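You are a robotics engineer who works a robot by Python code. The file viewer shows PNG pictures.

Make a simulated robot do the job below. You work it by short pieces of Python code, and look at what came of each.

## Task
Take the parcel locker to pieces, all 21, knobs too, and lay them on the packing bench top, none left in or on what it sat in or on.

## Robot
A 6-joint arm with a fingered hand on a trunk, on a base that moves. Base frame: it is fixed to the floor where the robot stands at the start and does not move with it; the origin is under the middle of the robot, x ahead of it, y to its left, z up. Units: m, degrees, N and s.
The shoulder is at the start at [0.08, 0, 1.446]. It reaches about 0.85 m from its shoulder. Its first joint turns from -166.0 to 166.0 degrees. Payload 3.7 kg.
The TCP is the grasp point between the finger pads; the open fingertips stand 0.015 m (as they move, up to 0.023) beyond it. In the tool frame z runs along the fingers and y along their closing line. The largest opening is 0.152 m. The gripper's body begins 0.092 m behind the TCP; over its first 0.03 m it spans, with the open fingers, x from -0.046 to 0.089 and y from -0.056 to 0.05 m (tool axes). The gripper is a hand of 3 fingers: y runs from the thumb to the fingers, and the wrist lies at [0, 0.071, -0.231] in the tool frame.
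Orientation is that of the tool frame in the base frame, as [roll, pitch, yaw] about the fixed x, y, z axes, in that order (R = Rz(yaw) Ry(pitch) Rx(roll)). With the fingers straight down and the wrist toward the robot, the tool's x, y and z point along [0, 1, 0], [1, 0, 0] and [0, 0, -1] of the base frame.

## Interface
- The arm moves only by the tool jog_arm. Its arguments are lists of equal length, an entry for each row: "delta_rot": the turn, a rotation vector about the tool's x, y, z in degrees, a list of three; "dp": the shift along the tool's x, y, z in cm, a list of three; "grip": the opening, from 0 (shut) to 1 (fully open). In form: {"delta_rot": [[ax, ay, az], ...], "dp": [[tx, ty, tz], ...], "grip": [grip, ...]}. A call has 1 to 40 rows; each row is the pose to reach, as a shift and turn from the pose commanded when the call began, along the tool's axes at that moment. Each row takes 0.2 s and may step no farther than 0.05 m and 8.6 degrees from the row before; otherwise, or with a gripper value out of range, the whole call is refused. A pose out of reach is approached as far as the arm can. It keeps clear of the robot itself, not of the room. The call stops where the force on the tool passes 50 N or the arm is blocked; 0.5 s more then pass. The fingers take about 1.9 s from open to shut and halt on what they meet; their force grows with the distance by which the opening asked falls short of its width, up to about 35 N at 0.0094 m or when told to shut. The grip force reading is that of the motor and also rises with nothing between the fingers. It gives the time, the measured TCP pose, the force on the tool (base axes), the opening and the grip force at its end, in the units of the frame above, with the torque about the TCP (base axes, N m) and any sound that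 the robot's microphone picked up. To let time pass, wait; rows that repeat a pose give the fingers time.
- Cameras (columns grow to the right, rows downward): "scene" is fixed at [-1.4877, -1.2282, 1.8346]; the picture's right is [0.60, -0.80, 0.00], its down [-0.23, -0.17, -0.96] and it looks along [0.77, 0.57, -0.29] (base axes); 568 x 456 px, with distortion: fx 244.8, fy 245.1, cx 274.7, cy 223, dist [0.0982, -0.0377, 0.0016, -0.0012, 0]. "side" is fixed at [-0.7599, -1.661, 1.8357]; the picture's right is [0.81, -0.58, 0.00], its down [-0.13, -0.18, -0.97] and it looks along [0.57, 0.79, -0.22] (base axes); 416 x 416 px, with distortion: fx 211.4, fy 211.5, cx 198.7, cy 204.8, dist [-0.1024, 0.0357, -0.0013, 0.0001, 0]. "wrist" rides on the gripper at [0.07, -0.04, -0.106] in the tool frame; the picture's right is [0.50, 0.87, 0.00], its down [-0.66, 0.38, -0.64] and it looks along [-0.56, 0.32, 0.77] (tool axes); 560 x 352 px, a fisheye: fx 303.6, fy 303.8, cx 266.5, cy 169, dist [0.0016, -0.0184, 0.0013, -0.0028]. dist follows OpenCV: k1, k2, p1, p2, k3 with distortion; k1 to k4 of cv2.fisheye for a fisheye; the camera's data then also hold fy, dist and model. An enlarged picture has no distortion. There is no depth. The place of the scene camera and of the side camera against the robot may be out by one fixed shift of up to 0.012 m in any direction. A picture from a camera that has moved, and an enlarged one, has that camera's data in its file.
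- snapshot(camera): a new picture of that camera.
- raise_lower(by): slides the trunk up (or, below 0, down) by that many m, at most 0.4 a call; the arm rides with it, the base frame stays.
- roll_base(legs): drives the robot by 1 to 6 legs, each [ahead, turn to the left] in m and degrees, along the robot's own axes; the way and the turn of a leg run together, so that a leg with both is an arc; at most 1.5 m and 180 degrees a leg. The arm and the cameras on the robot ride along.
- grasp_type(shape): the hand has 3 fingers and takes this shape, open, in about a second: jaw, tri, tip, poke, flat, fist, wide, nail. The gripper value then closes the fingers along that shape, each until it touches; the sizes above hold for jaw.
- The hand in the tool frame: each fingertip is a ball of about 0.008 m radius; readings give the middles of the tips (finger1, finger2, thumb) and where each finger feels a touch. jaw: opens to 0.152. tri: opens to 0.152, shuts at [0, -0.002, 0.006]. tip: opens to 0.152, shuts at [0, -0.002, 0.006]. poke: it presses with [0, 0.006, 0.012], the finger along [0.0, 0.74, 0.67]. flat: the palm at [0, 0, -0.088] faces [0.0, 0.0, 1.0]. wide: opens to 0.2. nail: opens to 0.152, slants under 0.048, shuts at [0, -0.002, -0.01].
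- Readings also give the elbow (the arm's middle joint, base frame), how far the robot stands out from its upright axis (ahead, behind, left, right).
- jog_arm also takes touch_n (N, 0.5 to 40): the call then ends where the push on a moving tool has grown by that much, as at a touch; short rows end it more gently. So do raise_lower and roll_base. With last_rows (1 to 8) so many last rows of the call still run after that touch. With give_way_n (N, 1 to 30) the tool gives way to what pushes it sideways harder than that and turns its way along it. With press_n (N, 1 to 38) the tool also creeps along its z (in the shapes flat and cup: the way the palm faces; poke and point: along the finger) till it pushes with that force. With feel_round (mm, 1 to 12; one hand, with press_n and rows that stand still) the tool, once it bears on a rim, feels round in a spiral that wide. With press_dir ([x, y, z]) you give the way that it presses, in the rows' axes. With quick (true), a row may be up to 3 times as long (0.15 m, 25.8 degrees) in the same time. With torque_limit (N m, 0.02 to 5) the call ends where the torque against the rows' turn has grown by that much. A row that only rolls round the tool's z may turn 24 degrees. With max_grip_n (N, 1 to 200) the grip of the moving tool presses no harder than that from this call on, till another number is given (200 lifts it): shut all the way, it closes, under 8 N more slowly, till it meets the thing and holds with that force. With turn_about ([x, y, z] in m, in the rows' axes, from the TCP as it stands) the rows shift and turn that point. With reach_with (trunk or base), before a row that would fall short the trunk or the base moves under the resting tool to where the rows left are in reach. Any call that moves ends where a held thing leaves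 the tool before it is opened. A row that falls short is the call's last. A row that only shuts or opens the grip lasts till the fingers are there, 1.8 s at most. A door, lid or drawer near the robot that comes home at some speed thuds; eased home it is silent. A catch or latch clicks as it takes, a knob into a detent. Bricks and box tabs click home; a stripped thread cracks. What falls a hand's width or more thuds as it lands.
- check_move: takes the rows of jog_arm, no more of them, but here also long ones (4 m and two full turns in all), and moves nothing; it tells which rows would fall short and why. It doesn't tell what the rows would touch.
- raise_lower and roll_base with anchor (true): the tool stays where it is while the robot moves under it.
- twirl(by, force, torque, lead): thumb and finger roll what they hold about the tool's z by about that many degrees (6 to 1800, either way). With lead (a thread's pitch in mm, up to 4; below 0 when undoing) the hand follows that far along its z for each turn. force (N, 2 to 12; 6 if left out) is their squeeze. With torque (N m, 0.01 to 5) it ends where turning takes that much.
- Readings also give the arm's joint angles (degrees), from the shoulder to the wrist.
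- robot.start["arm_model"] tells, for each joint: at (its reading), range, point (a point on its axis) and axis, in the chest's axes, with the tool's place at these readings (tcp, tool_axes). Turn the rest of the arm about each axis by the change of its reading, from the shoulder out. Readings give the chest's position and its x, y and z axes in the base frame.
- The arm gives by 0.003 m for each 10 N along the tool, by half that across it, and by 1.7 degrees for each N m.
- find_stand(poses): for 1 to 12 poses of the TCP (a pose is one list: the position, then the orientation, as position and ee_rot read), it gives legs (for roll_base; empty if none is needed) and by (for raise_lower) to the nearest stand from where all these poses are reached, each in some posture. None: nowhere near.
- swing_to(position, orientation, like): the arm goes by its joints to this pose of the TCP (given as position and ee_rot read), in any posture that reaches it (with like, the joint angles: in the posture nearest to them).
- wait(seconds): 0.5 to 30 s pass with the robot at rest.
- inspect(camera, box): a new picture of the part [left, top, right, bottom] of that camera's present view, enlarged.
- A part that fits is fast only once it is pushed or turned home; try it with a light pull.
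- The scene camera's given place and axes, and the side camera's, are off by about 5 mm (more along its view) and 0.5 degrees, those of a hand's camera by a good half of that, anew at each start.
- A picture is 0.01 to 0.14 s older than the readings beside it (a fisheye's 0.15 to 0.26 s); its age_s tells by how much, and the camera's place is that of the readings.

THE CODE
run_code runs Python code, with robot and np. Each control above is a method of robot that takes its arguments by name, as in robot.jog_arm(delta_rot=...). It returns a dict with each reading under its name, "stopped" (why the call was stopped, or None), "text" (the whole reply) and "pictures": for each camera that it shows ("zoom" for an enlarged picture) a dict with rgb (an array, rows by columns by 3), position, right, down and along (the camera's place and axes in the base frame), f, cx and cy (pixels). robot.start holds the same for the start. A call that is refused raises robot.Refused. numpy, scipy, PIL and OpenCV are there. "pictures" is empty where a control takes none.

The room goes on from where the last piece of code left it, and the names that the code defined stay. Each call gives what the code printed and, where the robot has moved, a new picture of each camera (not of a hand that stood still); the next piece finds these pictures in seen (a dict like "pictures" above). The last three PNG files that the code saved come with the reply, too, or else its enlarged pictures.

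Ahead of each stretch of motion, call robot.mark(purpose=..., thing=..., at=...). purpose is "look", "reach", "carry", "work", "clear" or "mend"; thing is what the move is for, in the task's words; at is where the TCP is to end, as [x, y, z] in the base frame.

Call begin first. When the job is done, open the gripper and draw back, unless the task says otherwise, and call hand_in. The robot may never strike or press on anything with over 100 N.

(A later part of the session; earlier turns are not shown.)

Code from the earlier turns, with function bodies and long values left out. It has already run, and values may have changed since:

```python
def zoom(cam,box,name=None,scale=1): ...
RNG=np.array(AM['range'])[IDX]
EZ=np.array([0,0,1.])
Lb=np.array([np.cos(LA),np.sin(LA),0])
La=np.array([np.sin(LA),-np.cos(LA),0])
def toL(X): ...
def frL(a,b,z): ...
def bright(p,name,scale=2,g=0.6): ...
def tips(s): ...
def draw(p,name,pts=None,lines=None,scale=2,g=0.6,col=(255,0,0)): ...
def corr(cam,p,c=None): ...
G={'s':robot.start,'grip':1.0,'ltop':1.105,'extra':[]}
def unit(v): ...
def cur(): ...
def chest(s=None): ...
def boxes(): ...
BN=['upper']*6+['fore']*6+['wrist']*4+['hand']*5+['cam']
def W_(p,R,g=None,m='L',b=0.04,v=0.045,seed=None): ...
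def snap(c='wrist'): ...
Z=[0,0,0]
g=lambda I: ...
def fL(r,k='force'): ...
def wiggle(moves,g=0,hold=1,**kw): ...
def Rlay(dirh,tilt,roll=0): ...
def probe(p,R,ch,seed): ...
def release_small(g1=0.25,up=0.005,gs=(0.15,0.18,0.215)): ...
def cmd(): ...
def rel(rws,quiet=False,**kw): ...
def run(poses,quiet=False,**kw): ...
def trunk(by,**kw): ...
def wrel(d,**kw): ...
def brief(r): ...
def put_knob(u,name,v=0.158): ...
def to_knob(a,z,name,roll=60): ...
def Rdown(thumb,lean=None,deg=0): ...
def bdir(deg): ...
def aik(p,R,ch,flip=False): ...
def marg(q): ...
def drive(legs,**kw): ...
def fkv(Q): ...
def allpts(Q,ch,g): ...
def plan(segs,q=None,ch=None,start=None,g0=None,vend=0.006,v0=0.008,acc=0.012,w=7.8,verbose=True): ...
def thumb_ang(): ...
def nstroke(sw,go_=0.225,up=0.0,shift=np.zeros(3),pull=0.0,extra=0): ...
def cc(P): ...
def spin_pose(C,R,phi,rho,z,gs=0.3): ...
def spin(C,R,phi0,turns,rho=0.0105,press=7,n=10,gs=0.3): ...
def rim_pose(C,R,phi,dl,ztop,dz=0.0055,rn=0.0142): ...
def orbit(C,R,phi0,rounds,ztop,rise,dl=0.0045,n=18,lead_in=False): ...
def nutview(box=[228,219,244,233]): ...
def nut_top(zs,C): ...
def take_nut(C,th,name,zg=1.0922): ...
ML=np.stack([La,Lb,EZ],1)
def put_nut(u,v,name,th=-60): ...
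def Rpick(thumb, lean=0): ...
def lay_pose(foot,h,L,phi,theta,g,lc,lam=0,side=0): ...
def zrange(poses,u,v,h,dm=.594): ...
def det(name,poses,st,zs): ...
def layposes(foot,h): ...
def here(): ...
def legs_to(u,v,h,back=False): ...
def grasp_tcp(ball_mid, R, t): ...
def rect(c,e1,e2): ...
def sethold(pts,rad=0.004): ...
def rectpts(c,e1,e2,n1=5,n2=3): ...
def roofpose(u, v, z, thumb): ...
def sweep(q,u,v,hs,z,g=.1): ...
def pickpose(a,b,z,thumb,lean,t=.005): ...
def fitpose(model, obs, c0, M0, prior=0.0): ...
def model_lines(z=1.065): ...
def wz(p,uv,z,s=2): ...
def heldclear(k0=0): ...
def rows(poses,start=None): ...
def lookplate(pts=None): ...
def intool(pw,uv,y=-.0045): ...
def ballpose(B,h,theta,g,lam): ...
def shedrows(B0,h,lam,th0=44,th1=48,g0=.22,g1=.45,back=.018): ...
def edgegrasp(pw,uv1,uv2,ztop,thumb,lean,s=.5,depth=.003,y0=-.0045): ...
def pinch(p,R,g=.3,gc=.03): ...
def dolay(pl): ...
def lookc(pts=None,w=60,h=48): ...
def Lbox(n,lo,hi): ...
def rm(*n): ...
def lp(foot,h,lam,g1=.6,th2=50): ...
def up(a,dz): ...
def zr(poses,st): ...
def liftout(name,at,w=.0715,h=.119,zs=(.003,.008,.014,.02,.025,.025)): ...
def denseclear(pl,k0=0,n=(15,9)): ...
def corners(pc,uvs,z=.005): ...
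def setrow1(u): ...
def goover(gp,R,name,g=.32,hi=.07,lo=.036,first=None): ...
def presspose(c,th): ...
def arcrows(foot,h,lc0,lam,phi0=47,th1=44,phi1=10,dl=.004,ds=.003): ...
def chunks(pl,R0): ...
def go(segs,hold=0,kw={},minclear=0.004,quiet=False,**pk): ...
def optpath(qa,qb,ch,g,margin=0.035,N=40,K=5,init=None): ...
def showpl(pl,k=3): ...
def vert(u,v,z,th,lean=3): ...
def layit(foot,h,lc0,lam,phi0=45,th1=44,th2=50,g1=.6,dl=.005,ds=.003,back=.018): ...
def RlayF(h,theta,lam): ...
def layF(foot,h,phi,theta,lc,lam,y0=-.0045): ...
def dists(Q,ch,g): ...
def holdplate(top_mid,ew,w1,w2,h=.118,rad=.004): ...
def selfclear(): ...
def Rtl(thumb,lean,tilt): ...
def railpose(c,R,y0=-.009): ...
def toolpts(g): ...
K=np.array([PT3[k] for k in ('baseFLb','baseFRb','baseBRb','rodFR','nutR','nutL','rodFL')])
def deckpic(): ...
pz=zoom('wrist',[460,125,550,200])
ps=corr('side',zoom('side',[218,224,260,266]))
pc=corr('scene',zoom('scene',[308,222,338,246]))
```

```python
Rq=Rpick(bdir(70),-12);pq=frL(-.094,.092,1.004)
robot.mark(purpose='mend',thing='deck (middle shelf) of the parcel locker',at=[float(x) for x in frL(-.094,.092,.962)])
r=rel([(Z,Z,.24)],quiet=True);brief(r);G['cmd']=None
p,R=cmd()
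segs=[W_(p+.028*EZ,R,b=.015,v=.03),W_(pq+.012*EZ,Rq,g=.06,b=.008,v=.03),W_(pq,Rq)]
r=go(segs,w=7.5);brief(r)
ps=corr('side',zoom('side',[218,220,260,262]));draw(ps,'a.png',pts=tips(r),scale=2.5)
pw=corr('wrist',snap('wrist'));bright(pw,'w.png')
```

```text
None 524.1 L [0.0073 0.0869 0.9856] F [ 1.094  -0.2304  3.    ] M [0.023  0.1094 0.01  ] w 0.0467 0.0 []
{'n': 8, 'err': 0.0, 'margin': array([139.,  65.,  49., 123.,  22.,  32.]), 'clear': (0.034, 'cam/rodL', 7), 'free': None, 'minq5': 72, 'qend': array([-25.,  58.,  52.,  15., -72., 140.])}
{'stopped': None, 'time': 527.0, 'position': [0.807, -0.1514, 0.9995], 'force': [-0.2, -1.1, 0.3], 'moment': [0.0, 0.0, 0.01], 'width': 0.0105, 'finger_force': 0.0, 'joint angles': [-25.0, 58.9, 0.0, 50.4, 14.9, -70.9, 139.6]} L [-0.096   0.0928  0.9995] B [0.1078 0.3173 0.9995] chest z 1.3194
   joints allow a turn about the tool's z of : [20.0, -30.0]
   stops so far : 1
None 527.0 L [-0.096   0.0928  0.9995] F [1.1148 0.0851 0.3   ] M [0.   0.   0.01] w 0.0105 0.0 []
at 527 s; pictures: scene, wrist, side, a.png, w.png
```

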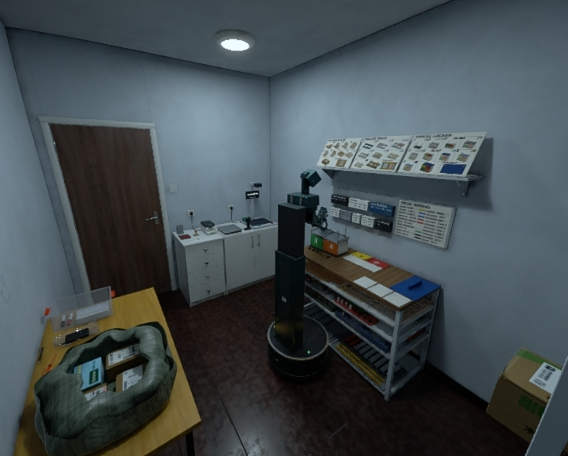

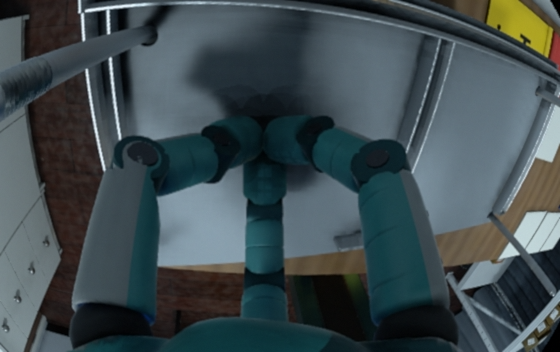

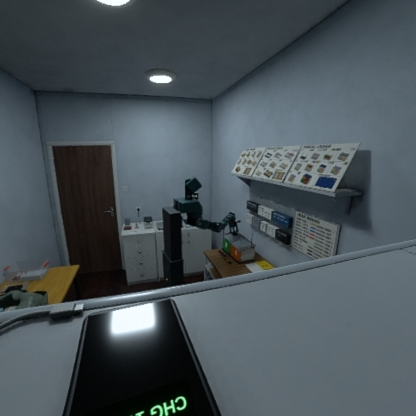

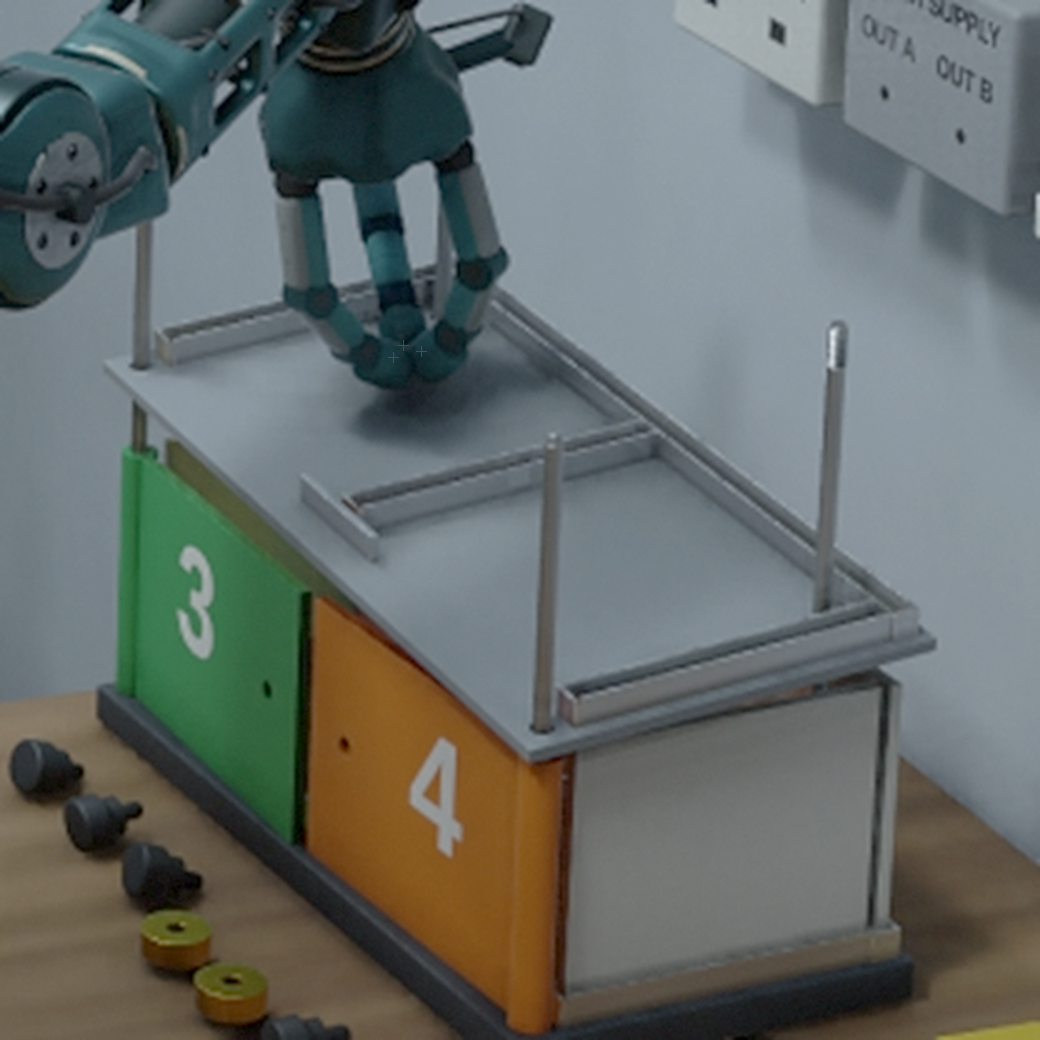

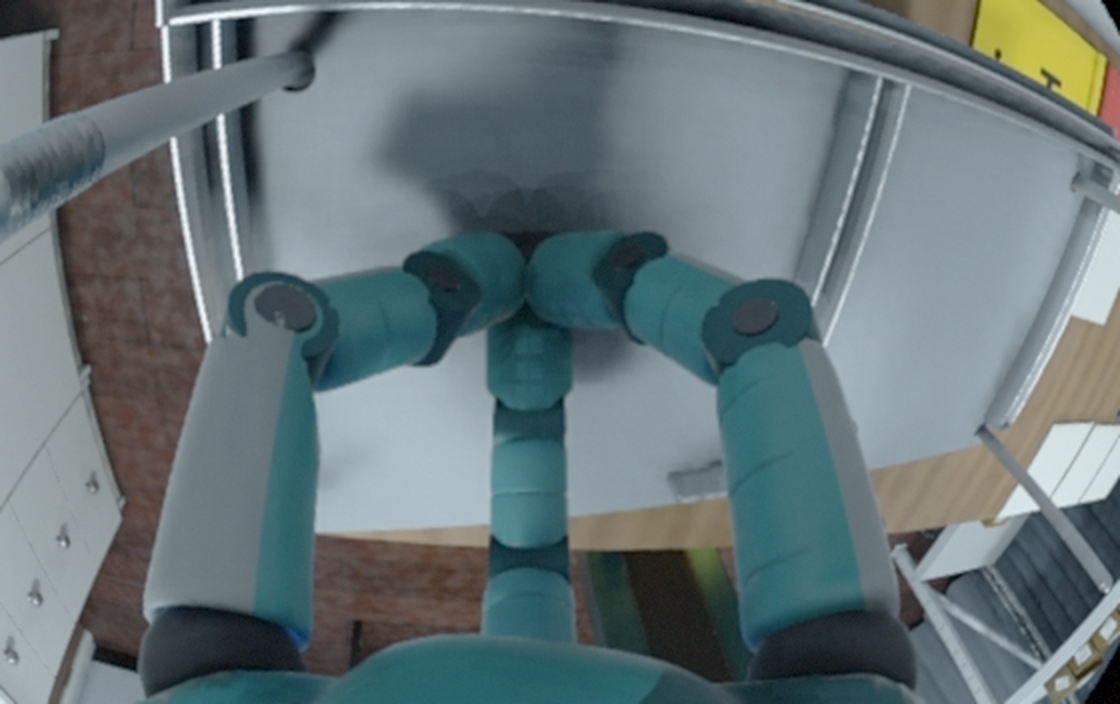

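```python
r=wrel([-z*EZ for z in (.005,.01,.015,.02,.025,.03,.035,.04)],quiet=True,touch_n=25);brief(r);print(r['fingertips'],r.get('touch'))
ps=corr('side',zoom('side',[218,220,260,262]));draw(ps,'a.png',pts=np.vstack([tips(r),K]),scale=2.5)
```

```text
stopped in row 7: the force on the tool changed by as much as was asked; the commanded pose now lies on the row's line, as far along as the tool got 528.8 L [-0.0994  0.0974  0.9976] F [2.3977 0.3177 7.5   ] M [0.0382 0.0514 0.01  ] w 0.0071 0.0 []
[[0.0113, 0.0061, 0.0056], [-0.0106, 0.0056, 0.0066], [0.0001, -0.0121, 0.0059]] [None, [-0.0117, 0.0013, 0.0162], [-0.0053, -0.0126, 0.0158]]
at 529 s; pictures: scene, wrist, side, a.png
```

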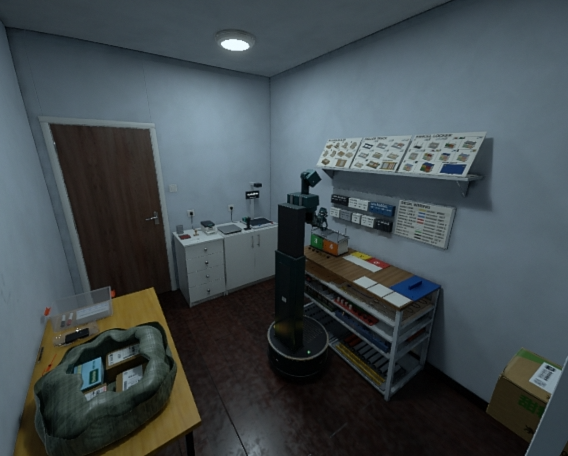

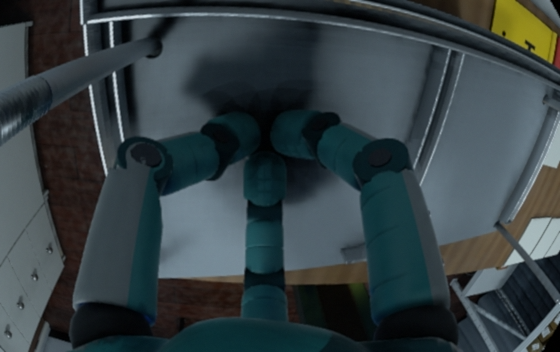

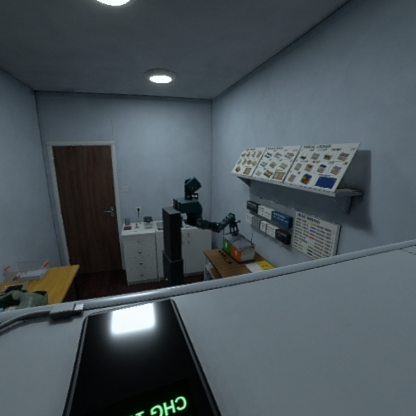

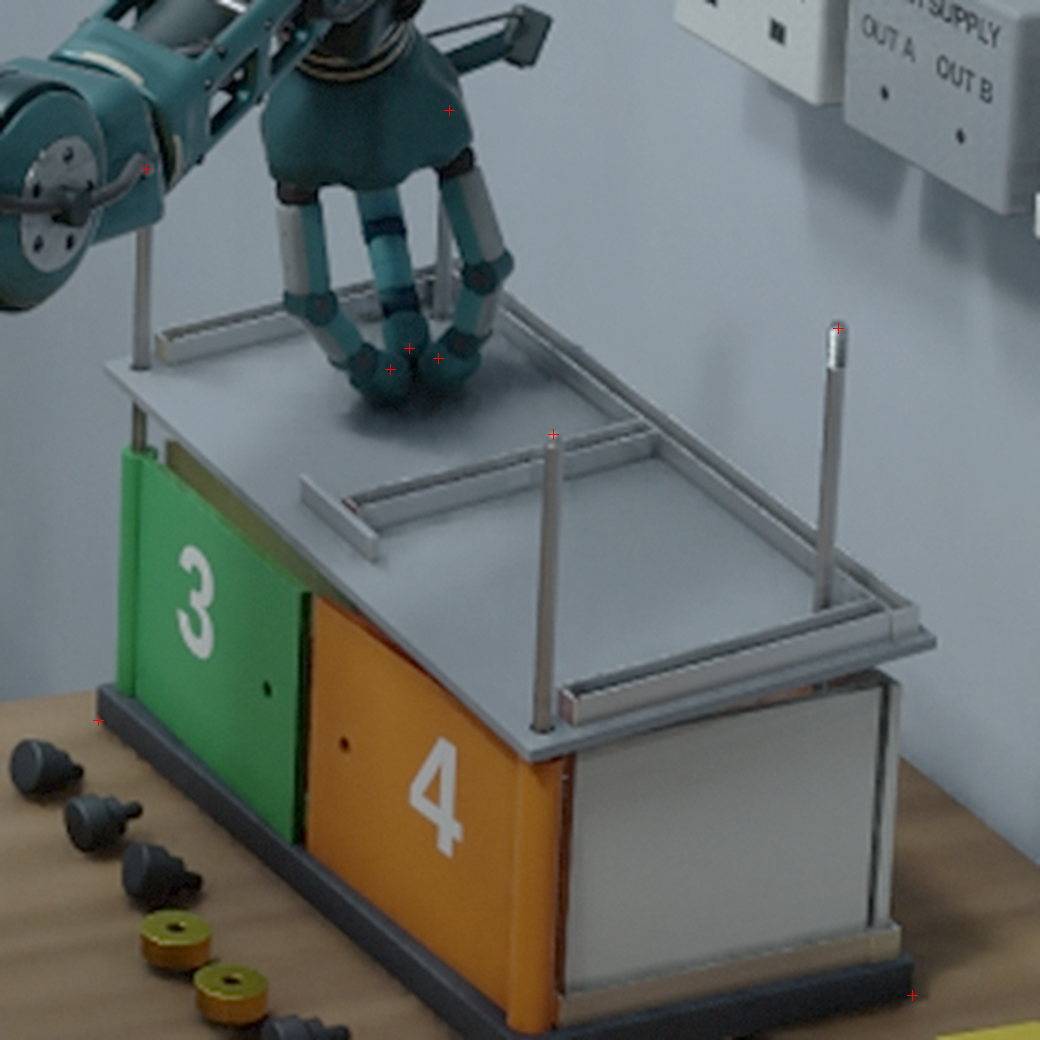

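```python
dn=[float(x) for x in cur()[1].T@(-EZ)]
r=rel([(Z,Z,G['grip'])]*15,quiet=True,press_n=34,press_dir=dn);brief(r);print(r['fingertips'],r.get('touch'));print(r['text'][:250])
ps=corr('side',zoom('side',[218,220,260,262]));draw(ps,'a.png',pts=np.vstack([tips(r),K]),scale=2.5)
```

```text
None 532.1 L [-0.0987  0.0966  0.9954] F [ 2.7291 -3.3169 35.6   ] M [-0.0781  0.2587 -0.03  ] w 0.0083 0.0 []
[[0.0113, 0.0061, 0.0056], [-0.0096, 0.006, 0.0056], [0.0, -0.0106, 0.0048]] [None, [-0.011, -0.0003, 0.0149], [-0.0054, -0.0123, 0.0151]]
time: 532.1
position: [0.8114, -0.1498, 0.9954]
ee_rot: [-177.1, -13.7, -40.6]
force: [-3.9, -1.8, 35.6]
mean force: [-3.8, -1.55, 29.72]
moment: [0.27, 0.01, -0.03]
width: 0.0083
finger_force: 0.0
shape: jaw
fingertips: [[0.0113, 0.0061, 0.0056], [-
at 532 s; pictures: scene, wrist, side, a.png
```

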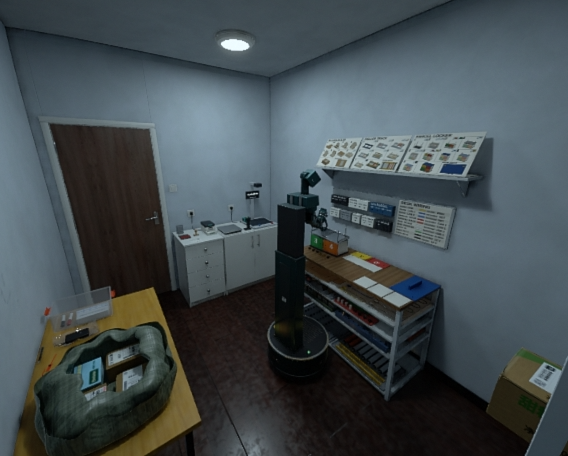

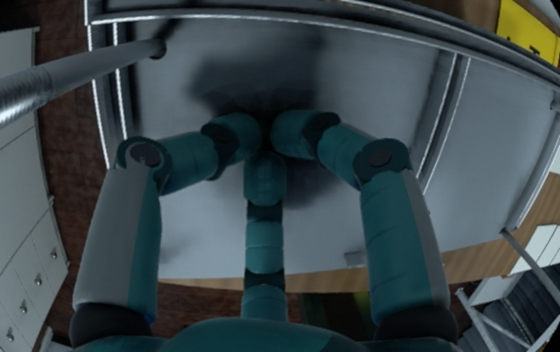

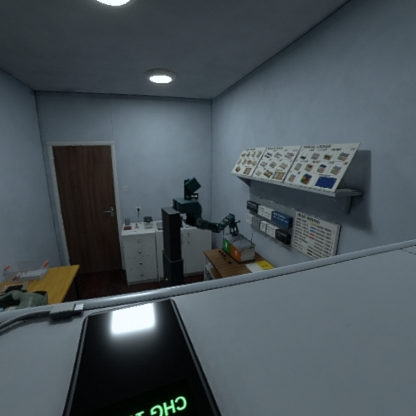

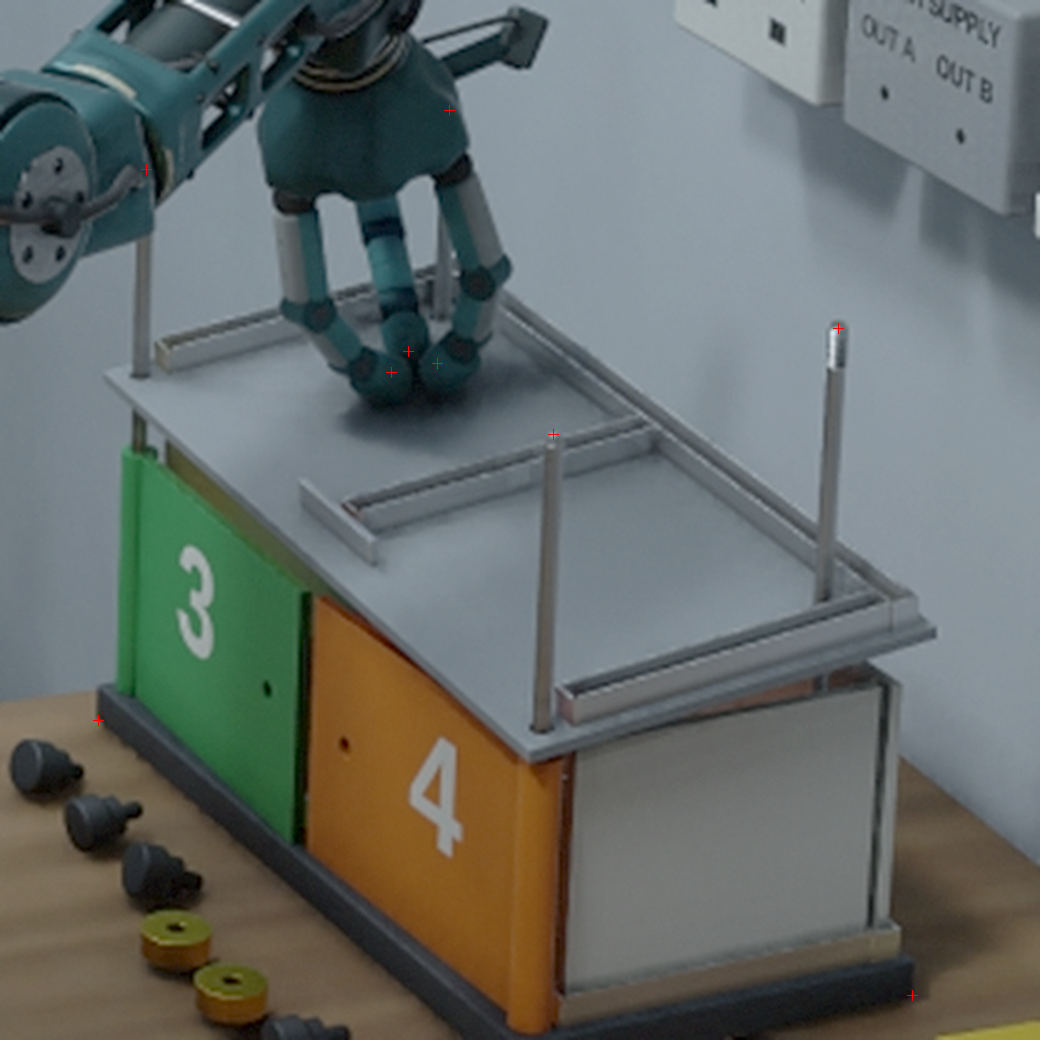

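```python
for a,b in ((.085,.112),(.075,.12),(.095,.115)):
  for th,ln in ((70,-12),(50,-12),(95,-12)):
    Rq2=Rpick(bdir(th),ln);o=[]
    for z in (.985,.961):
        q,d=aik(frL(a,b,z),Rq2,chest())
        if q is None: o.append(d);continue
        D=dists(q[None],chest(),.08)[0][0]
        o.append((round(float(d),3),q[3:].round(),[(x[0],round(float(D[:,k].min()),3)) for k,x in enumerate(boxes()) if x[0].startswith('rod') and D[:,k].min()<.05]))
    print(a,b,th,ln,o)
```

```text
0.085 0.112 70 -12 [(0.544, array([ 26., -83., 126.]), [('rodR', 0.016)]), (0.549, array([ 26., -80., 124.]), [('rodR', 0.016)])]
0.085 0.112 50 -12 [(0.539, array([ 12., -77., 146.]), [('rodR', 0.021)]), (0.544, array([ 12., -74., 145.]), [('rodR', 0.021)])]
0.085 0.112 95 -12 [(0.564, array([ 38., -93., 101.]), [('rodR', 0.024)]), (0.569, array([ 38., -90.,  99.]), [('rodR', 0.024)])]
0.075 0.12 70 -12 [(0.553, array([ 25., -81., 125.]), [('rodR', 0.024)]), (0.558, array([ 26., -77., 124.]), [('rodR', 0.024)])]
0.075 0.12 50 -12 [(0.549, array([ 11., -75., 146.]), [('rodR', 0.023)]), (0.554, array([ 12., -71., 145.]), [('rodR', 0.023)])]
0.075 0.12 95 -12 [(0.573, array([ 38., -90., 100.]), [('rodR', 0.029)]), (0.578, array([ 38., -87.,  98.]), [('rodR', 0.029)])]
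0.095 0.115 70 -12 [(0.545, array([ 26., -83., 125.]), [('rodR', 0.006)]), (0.55, array([ 27., -80., 123.]), [('rodR', 0.006)])]
0.095 0.115 50 -12 [(0.54, array([ 12., -78., 145.]), [('rodR', 0.013)]), (0.545, array([ 13., -74., 144.]), [('rodR', 0.013)])]
0.095 0.115 95 -12 [(0.566, array([ 38., -93., 100.]), [('rodR', 0.014)]), (0.571, array([ 38., -90.,  98.]), [('rodR', 0.014)])]
at 532 s; pictures: none, as the robot has not moved
```

```python
pc=corr('scene',zoom('scene',[305,210,360,254]));bright(pc,'b.png')
ps=corr('side',zoom('side',[218,220,260,262]));bright(ps,'s.png')
pw=corr('wrist',snap('wrist'));bright(pw,'w.png')
```

```text
at 532 s; pictures: b.png, s.png, w.png
```

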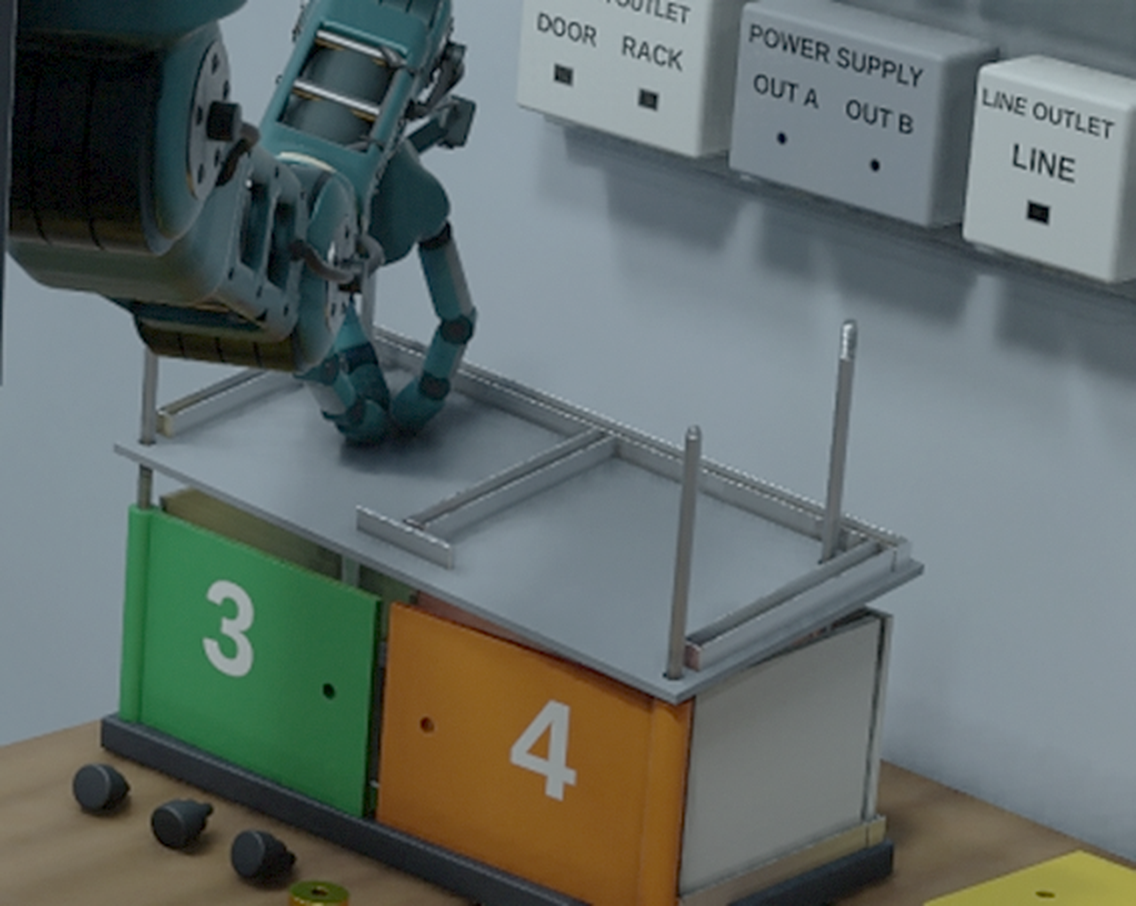

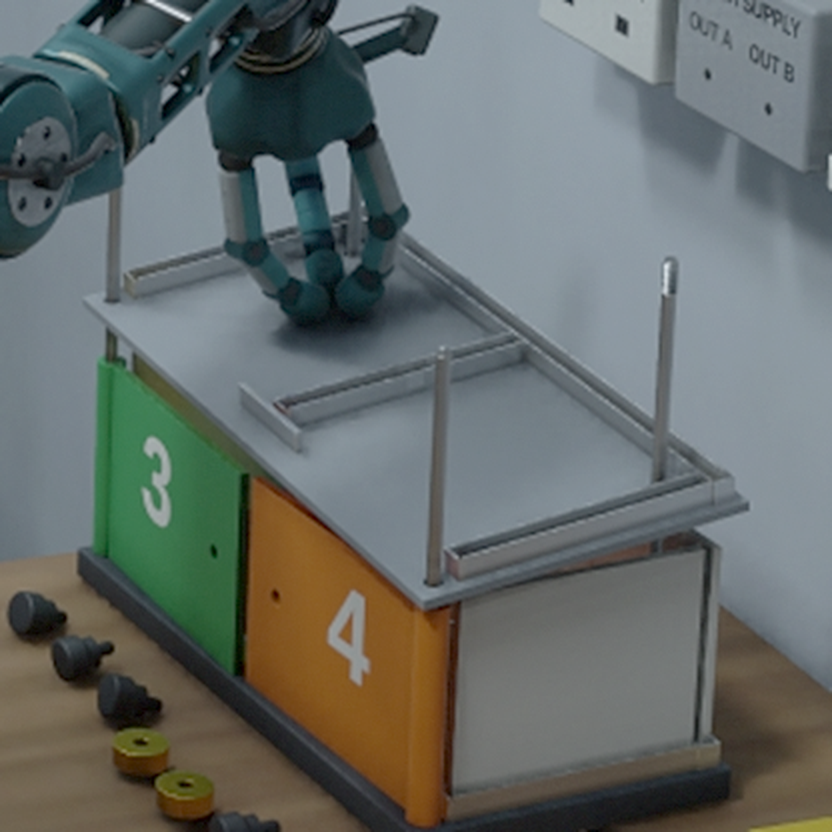

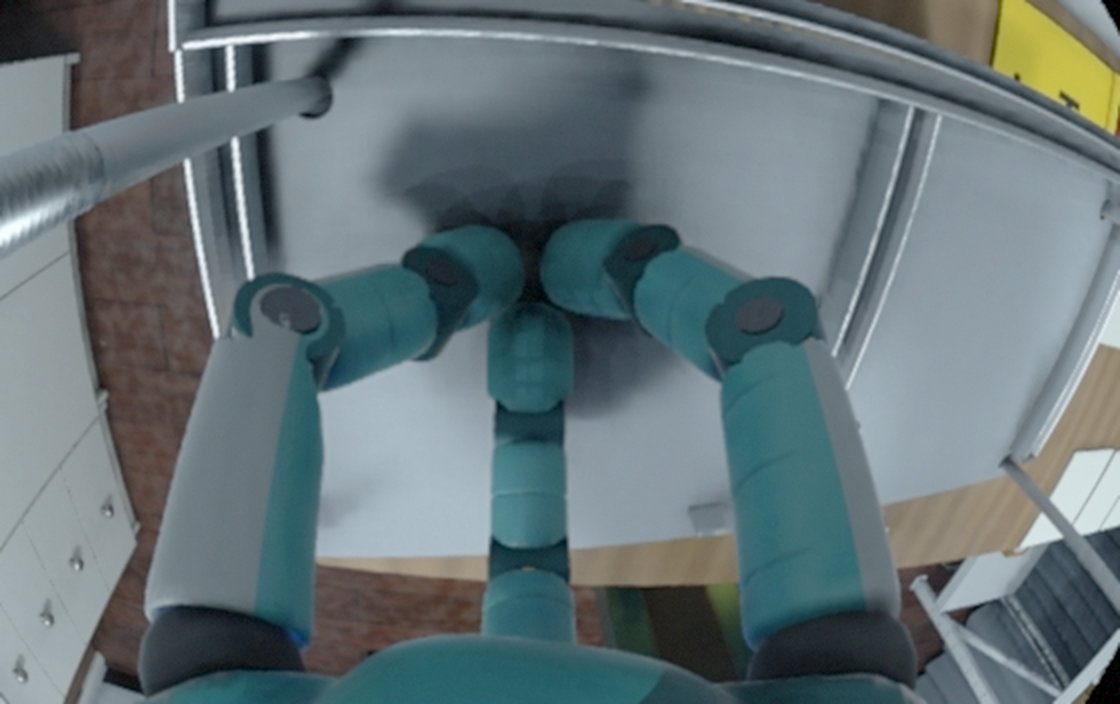

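```python
p1=zoom('wrist',[120,15,200,80]);bright(p1,'a.png',scale=1.5)
p2=zoom('scene',[308,222,330,240]);bright(p2,'b.png',scale=1.5,g=.5)
p3=zoom('wrist',[470,200,540,260]);bright(p3,'c.png',scale=1.5)
```

```text
at 532 s; pictures: a.png, b.png, c.png
```

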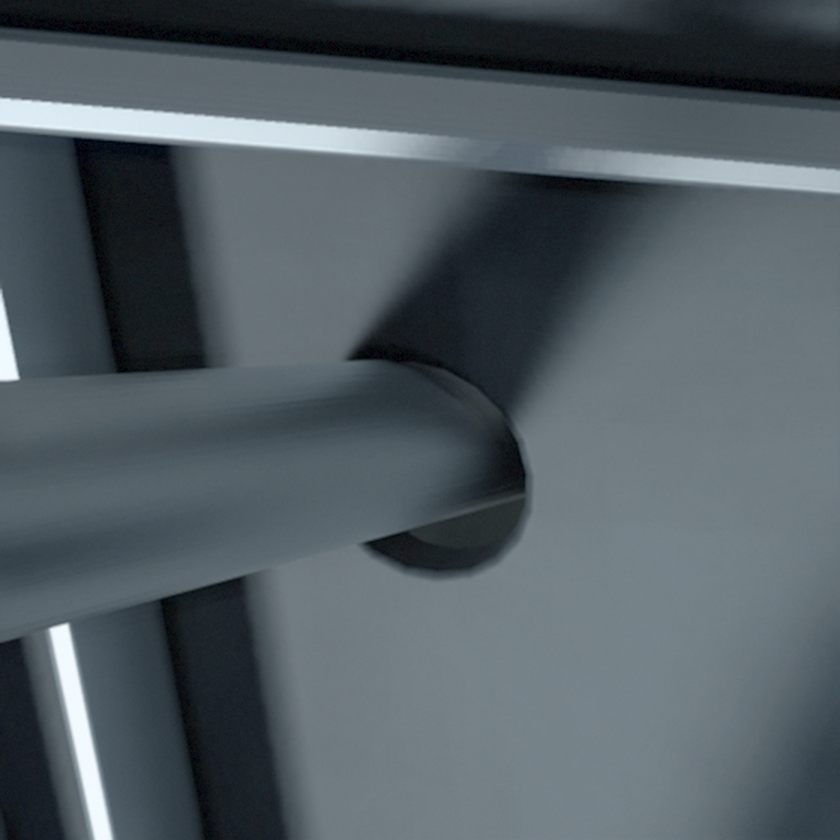

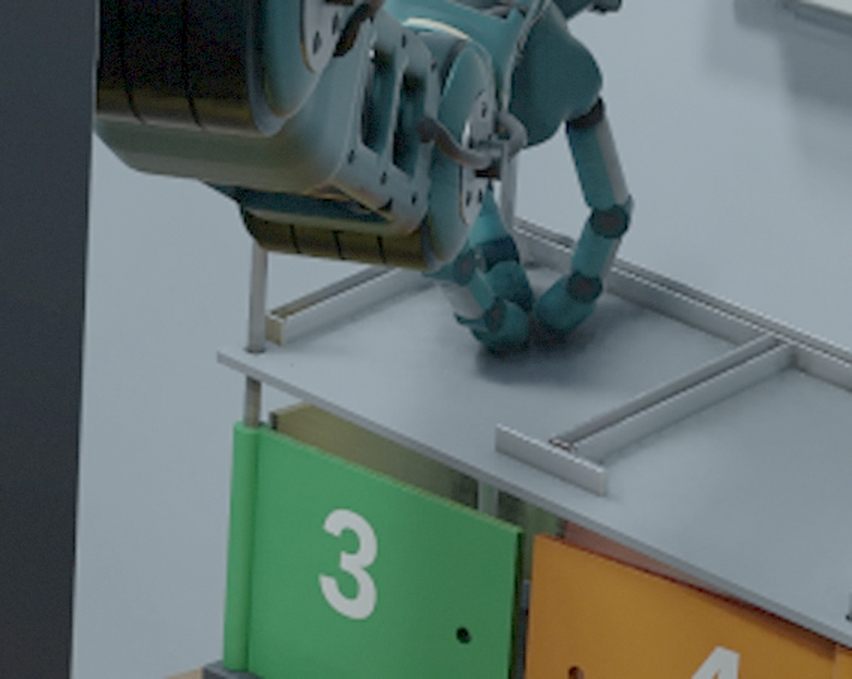

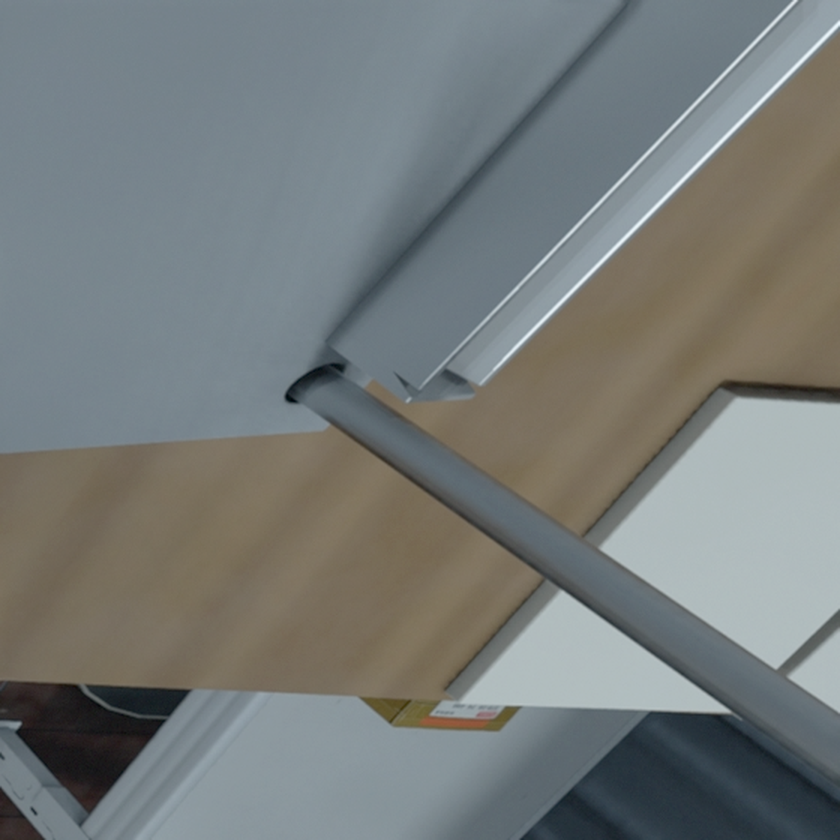

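```python
P_,R_=cur();ch=chest()
dg=unit(-.317*La+.146*Lb)
bn=[b[0] for b in boxes()]+['column'];pn=BN+['tip']*3+['knuckle']*3
def clr(p,R,g=.06,skip=('locker',),ch=None):
    ch=ch or chest()
    q,d=aik(p,R,ch)
    if q is None: return None
    D=dists(q[None],ch,g)[0][0].copy()
    for s in skip:
        if s in bn: D[:,bn.index(s)]=9
    o=[]
    for k in np.argsort(D.min(0))[:3]: o.append('%s/%s %.3f'%(pn[D[:,k].argmin()],bn[k],D[:,k].min()))
    return o,q.round(0)
for lat in [0,.01,.02]:
  for dz in [0,.02,.04]:
    print(lat,dz,clr(P_+lat*dg-dz*EZ,R_))
print(ML.T@R_)
print([toL(P_+R_@np.array(t)) for t in G['s']['fingertips']], toL(P_+R_@np.array([.07,-.04,-.106])))
print([toL(P_+R_@np.array(t)) for t in G['s']['touch'] if t])
```

```text
0 0 (['knuckle/rodL 0.024', 'hand/rodFL 0.056', 'cam/wallbox 0.086'], array([-25.,  57.,  50.,  16., -66., 138.]))
0 0.02 (['cam/rodL 0.018', 'hand/rodFL 0.051', 'cam/wallbox 0.086'], array([-25.,  57.,  48.,  16., -63., 137.]))
0 0.04 (['cam/rodL 0.015', 'hand/rodFL 0.047', 'cam/wallbox 0.086'], array([-25.,  56.,  44.,  17., -59., 136.]))
0.01 0 (['knuckle/rodL 0.020', 'hand/rodFL 0.051', 'cam/wallbox 0.082'], array([-26.,  60.,  45.,  16., -63., 138.]))
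0.01 0.02 (['cam/rodL 0.011', 'hand/rodFL 0.048', 'cam/wallbox 0.082'], array([-26.,  59.,  42.,  17., -60., 137.]))
0.01 0.04 (['cam/rodL 0.006', 'hand/rodFL 0.045', 'cam/wallbox 0.082'], array([-26.,  59.,  38.,  17., -56., 136.]))
0.02 0 (['knuckle/rodL 0.017', 'hand/rodFL 0.047', 'cam/wallbox 0.079'], array([-26.,  63.,  39.,  16., -60., 138.]))
0.02 0.02 (['cam/rodL 0.006', 'hand/rodFL 0.044', 'cam/wallbox 0.079'], array([-26.,  62.,  35.,  17., -56., 136.]))
0.02 0.04 (['cam/rodL 0.000', 'hand/rodFL 0.043', 'cam/wallbox 0.079'], array([-26.,  63.,  30.,  18., -51., 135.]))
[[ 0.4248  0.9034  0.0579]
 [ 0.8738 -0.4259  0.2348]
 [ 0.2368 -0.0492 -0.9703]]
[array([-0.088 ,  0.1052,  0.9923]), array([-0.097 ,  0.087 ,  0.9874]), array([-0.108 ,  0.1023,  0.9913])] [-0.1112  0.1499  1.1168]
[array([-0.1027,  0.0907,  0.9784]), array([-0.1112,  0.1007,  0.9801])]
at 532 s; pictures: none, as the robot has not moved
```

```python
def zdeck(a,b): return .9475-.079*(a-.17)+.115*b
print(zdeck(-.107,.0957))
TIP=np.array([[.0105,.006,.0056],[-.0105,.006,.0056],[0,-.0106,.005]])
res=[]
for deg in range(20,181,10):
  th=bdir(deg)
  for lean in range(-30,31,5):
    for tilt in range(-30,31,5):
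      R=Rtl(th,lean,tilt)
      zl=ML.T@R[:,2]
      fd=unit(np.array([-.908*.36,.418*.36,-1]))
      ang=np.degrees(np.arccos(zl@fd))
      if ang>14: continue
      for fr in [.88,.9,.92]:
        a,b=.17-.317*fr,.146*fr
        tp=(ML.T@R@TIP.T).T; hh=tp[:,2]-(-.079*tp[:,0]+.115*tp[:,1])
        w=np.exp(-(hh-hh.min())/.002);c=(tp*w[:,None]).sum(0)/w.sum()
        p=frL(a-c[0],b-c[1],zdeck(a,b)+.008-c[2])
        m=9;ok=True
        for dd in [np.zeros(3),.035*(ML@fd),-.035*EZ]:
            q,d=aik(p+dd,R,ch)
            if q is None or d>.59: ok=False;break
            D=dists(q[None],ch,.06)[0][0].copy();D[:,bn.index('locker')]=9;m=min(m,D.min())
        if ok and m>.006 and np.minimum(q-RNG[:,0],RNG[:,1]-q).min()>8: res.append((fr,round(m,4),deg,lean,tilt,round(ang),q.round(0),p,R))
res.sort(key=lambda r:(-r[0],-r[1]))
for fr in [.92,.9,.88]:
    for r in [r for r in res if r[0]==fr][:8]: print(r[:7])
```

```text
0.9803885
at 532 s; pictures: none, as the robot has not moved
```

```python
print(toolpts(.06))
res=[]
for deg in range(20,181,10):
  th=bdir(deg)
  for lean in range(-40,41,5):
    for tilt in range(-40,41,5):
      R=Rtl(th,lean,tilt)
      zl=ML.T@R[:,2]
      fd=unit(np.array([-.908*.36,.418*.36,-1]))
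      ang=np.degrees(np.arccos(zl@fd))
      if ang>16: continue
      for fr in [.85,.88,.9]:
        a,b=.17-.317*fr,.146*fr
        tp=(ML.T@R@TIP.T).T; hh=tp[:,2]-(-.079*tp[:,0]+.115*tp[:,1])
        w=np.exp(-(hh-hh.min())/.002);c=(tp*w[:,None]).sum(0)/w.sum()
        p=frL(a-c[0],b-c[1],zdeck(a,b)+.008-c[2])
        m=(9,'');ok=True;dm=0
        for dd in [np.zeros(3),.03*(ML@fd)]:
            q,d=aik(p+dd,R,ch);dm=max(dm,d)
            if q is None: ok=False;break
            D=dists(q[None],ch,.06)[0][0].copy();D[:,bn.index('locker')]=9;j,k=np.unravel_index(D.argmin(),D.shape);m=min(m,(round(D.min(),4),pn[j]+'/'+bn[k]))
        if ok and np.minimum(q-RNG[:,0],RNG[:,1]-q).min()>8: res.append((fr,m,deg,lean,tilt,round(ang),round(dm,3),q.round(0),p,R))
res.sort(key=lambda r:(-r[0],-r[1][0]))
for fr in [.9,.88,.85]:
    for r in [r for r in res if r[0]==fr][:8]: print(r[:8])
```

```text
(array([[ 0.    ,  0.    , -0.125 ],
       [ 0.    ,  0.01  , -0.15  ],
       [ 0.    , -0.025 , -0.107 ],
       [ 0.022 ,  0.018 , -0.107 ],
       [-0.022 ,  0.018 , -0.107 ],
       [ 0.075 , -0.042 , -0.113 ],
       [ 0.0109,  0.0063,  0.006 ],
       [-0.0109,  0.0063,  0.006 ],
       [ 0.    , -0.0126,  0.006 ],
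       [ 0.0392,  0.0226, -0.04  ],
       [-0.0392,  0.0226, -0.04  ],
       [ 0.    , -0.0453, -0.04  ],
       [ 0.025 ,  0.0145, -0.017 ],
       [-0.025 ,  0.0145, -0.017 ],
       [ 0.    , -0.0289, -0.017 ],
       [ 0.0348,  0.0201, -0.065 ],
       [-0.0348,  0.0201, -0.065 ],
       [ 0.    , -0.0401, -0.065 ],
       [ 0.    ,  0.    ,  0.003 ],
       [ 0.    ,  0.    , -0.04  ],
       [ 0.045 , -0.025 , -0.115 ]]), array([0.04 , 0.04 , 0.026, 0.026, 0.026, 0.018, 0.009, 0.009, 0.009, 0.011, 0.011, 0.011, 0.011, 0.011, 0.011, 0.011, 0.011, 0.011, 0.008, 0.035,
       0.015]))
Traceback (most recent call last):
  File "code184", line 22, in <module>
    D=dists(q[None],ch,.06)[0][0].copy();D[:,bn.index('locker')]=9;j,k=np.unravel_index(D.argmin(),D.shape);m=min(m,(round(D.min(),4),pn[j]+'/'+bn[k]))
                                                                                                                                      ~~^^^
IndexError: list index out of range
at 532 s; pictures: none, as the robot has not moved
```

```python
pn=BN+['tip']*3+['knuckle']*9+['mid','cage','camarm']+['held']*200
res=[]
for deg in range(20,181,10):
  th=bdir(deg)
  for lean in range(-40,41,5):
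    for tilt in range(-40,41,5):
      R=Rtl(th,lean,tilt)
      zl=ML.T@R[:,2]
      fd=unit(np.array([-.908*.36,.418*.36,-1]))
      ang=np.degrees(np.arccos(zl@fd))
      if ang>16: continue
      for fr in [.85,.88,.9]:
        a,b=.17-.317*fr,.146*fr
        tp=(ML.T@R@TIP.T).T; hh=tp[:,2]-(-.079*tp[:,0]+.115*tp[:,1])
        w=np.exp(-(hh-hh.min())/.002);c=(tp*w[:,None]).sum(0)/w.sum()
        p=frL(a-c[0],b-c[1],zdeck(a,b)+.008-c[2])
        m=(9,'');ok=True;dm=0
        for dd in [np.zeros(3),.03*(ML@fd)]:
            q,d=aik(p+dd,R,ch);dm=max(dm,d)
            if q is None: ok=False;break
            D=dists(q[None],ch,.06)[0][0].copy();D[:,bn.index('locker')]=9;j,k=np.unravel_index(D.argmin(),D.shape);m=min(m,(round(D.min(),4),pn[j]+'/'+bn[k]))
        if ok and np.minimum(q-RNG[:,0],RNG[:,1]-q).min()>8: res.append((fr,m,deg,lean,tilt,round(ang),round(dm,3),q.round(0),p,R))
res.sort(key=lambda r:(-r[0],-r[1][0]))
for fr in [.9,.88,.85]:
    for r in [r for r in res if r[0]==fr][:8]: print(r[:8])
```

```text
(0.9, (np.float64(-0.0031), 'cage/rodL'), 20, 10, 25, 13, np.float64(0.577), array([ -26.,   51.,   50.,  -10.,  -36., -159.]))
(0.9, (np.float64(-0.0033), 'cage/rodL'), 20, 5, 25, 16, np.float64(0.58), array([ -28.,   52.,   48.,  -19.,  -37., -155.]))
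(0.9, (np.float64(-0.004), 'tip/rodL'), 30, 20, 30, 16, np.float64(0.575), array([-19.,  48.,  51.,  33., -32., 164.]))
(0.9, (np.float64(-0.0042), 'knuckle/rodL'), 40, 5, 30, 14, np.float64(0.572), array([-22.,  48.,  53.,  23., -34., 161.]))
(0.9, (np.float64(-0.0044), 'tip/rodL'), 30, 25, 25, 15, np.float64(0.59), array([-17.,  54.,  41.,  41., -35., 159.]))
(0.9, (np.float64(-0.0047), 'tip/rodL'), 30, 25, 20, 13, np.float64(0.601), array([-18.,  60.,  30.,  41., -35., 160.]))
(0.9, (np.float64(-0.0048), 'knuckle/rodL'), 40, 10, 30, 13, np.float64(0.576), array([-20.,  49.,  51.,  33., -35., 155.]))
(0.9, (np.float64(-0.0054), 'tip/rodL'), 40, 15, 30, 13, np.float64(0.582), array([-18.,  51.,  47.,  43., -36., 148.]))
(0.88, (np.float64(0.0037), 'cage/rodL'), 20, 10, 25, 13, np.float64(0.571), array([ -26.,   49.,   53.,   -9.,  -37., -160.]))
(0.88, (np.float64(0.0035), 'cage/rodL'), 20, 5, 25, 16, np.float64(0.574), array([ -27.,   50.,   52.,  -18.,  -39., -156.]))
(0.88, (np.float64(0.0022), 'knuckle/rodL'), 40, 5, 30, 14, np.float64(0.567), array([-22.,  47.,  56.,  23., -35., 161.]))
(0.88, (np.float64(0.0019), 'tip/rodL'), 30, 25, 25, 15, np.float64(0.585), array([-17.,  52.,  44.,  40., -37., 161.]))
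(0.88, (np.float64(0.0016), 'tip/rodL'), 30, 25, 20, 13, np.float64(0.596), array([-17.,  57.,  35.,  39., -38., 162.]))
(0.88, (np.float64(0.0016), 'knuckle/rodL'), 40, 10, 30, 13, np.float64(0.571), array([-20.,  48.,  53.,  32., -36., 155.]))
(0.88, (np.float64(0.0011), 'cage/rodL'), 20, 10, 20, 9, np.float64(0.583), array([ -25.,   54.,   46.,   -7.,  -40., -161.]))
(0.88, (np.float64(0.0011), 'tip/rodL'), 40, 15, 30, 13, np.float64(0.578), array([-18.,  49.,  50.,  42., -37., 149.]))
(0.85, (np.float64(0.014), 'cage/rodL'), 20, 10, 25, 13, np.float64(0.564), array([ -25.,   47.,   57.,   -8.,  -39., -162.]))
(0.85, (np.float64(0.0138), 'cage/rodL'), 20, 5, 25, 16, np.float64(0.566), array([ -27.,   48.,   56.,  -16.,  -40., -158.]))
(0.85, (np.float64(0.0119), 'knuckle/rodL'), 80, -5, 35, 16, np.float64(0.601), array([-12.,  57.,  30.,  74., -55.,  93.]))
(0.85, (np.float64(0.0118), 'tip/rodL'), 30, 25, 25, 15, np.float64(0.579), array([-16.,  50.,  49.,  39., -39., 162.]))
(0.85, (np.float64(0.0117), 'knuckle/rodL'), 40, 5, 30, 14, np.float64(0.56), array([-21.,  45.,  59.,  23., -37., 161.]))
(0.85, (np.float64(0.0115), 'cage/rodL'), 20, 10, 20, 9, np.float64(0.575), array([ -25.,   51.,   51.,   -6.,  -42., -162.]))
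(0.85, (np.float64(0.0115), 'tip/rodL'), 40, 15, 30, 13, np.float64(0.571), array([-17.,  47.,  53.,  41., -39., 150.]))
(0.85, (np.float64(0.0115), 'tip/rodL'), 40, 20, 30, 16, np.float64(0.58), array([-15.,  49.,  48.,  51., -40., 144.]))
at 532 s; pictures: none, as the robot has not moved
```

```python
P_,R_=cur()
robot.mark(purpose='mend',thing='deck of the parcel locker',at=[float(x) for x in P_-.03*EZ])
d=-.003*EZ+.005*dg
r=wrel([d*k/4 for k in (1,2,3,4)]+[d]*5,quiet=True);G['cmd']=None;brief(r);print(r.get('mean force'),r['fingertips'],r['touch'])
```

```text
None 534.1 L [-0.099   0.097   0.9951] F [11.359  -9.4304 38.8   ] M [-0.1949  0.073   0.1   ] w 0.0089 0.0 []
[-11.61, -7.52, 38.63] [[0.0113, 0.0061, 0.0056], [-0.0096, 0.006, 0.0056], [0.0, -0.0106, 0.0048]] [None, [-0.0108, 0.0012, 0.0152], [-0.0047, -0.012, 0.0146]]
at 534 s; pictures: scene, wrist, side
```

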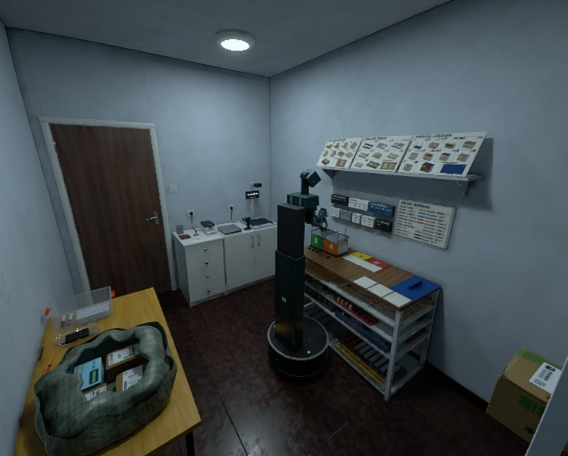

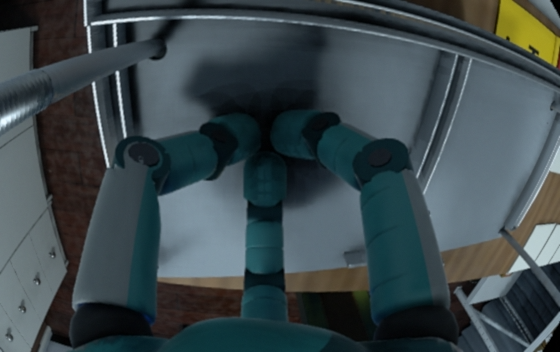

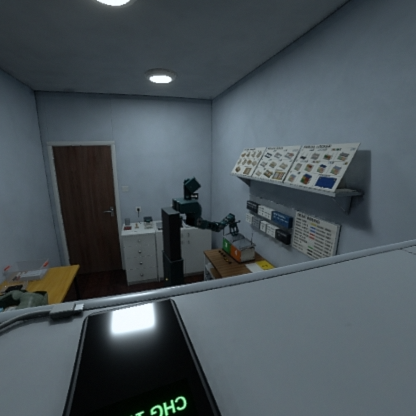

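```python
d=-.005*EZ
r=wrel([d*k/4 for k in (1,2,3,4)]+[d]*6,quiet=True);G['cmd']=None;brief(r);print(r.get('mean force'),r['fingertips'],r['touch'])
pc=corr('scene',zoom('scene',[305,210,360,254]));bright(pc,'b.png')
```

```text
None 536.3 L [-0.0989  0.0969  0.995 ] F [ 11.1839 -11.1302  45.4   ] M [-0.2891  0.038   0.09  ] w 0.0087 0.2 []
[-12.87, -7.92, 44.6] [[0.0113, 0.0061, 0.0056], [-0.0098, 0.0058, 0.0055], [0.0, -0.0106, 0.0048]] [None, [-0.0104, 0.0006, 0.0145], [-0.0051, -0.0115, 0.0145]]
at 536 s; pictures: scene, wrist, side, b.png
```

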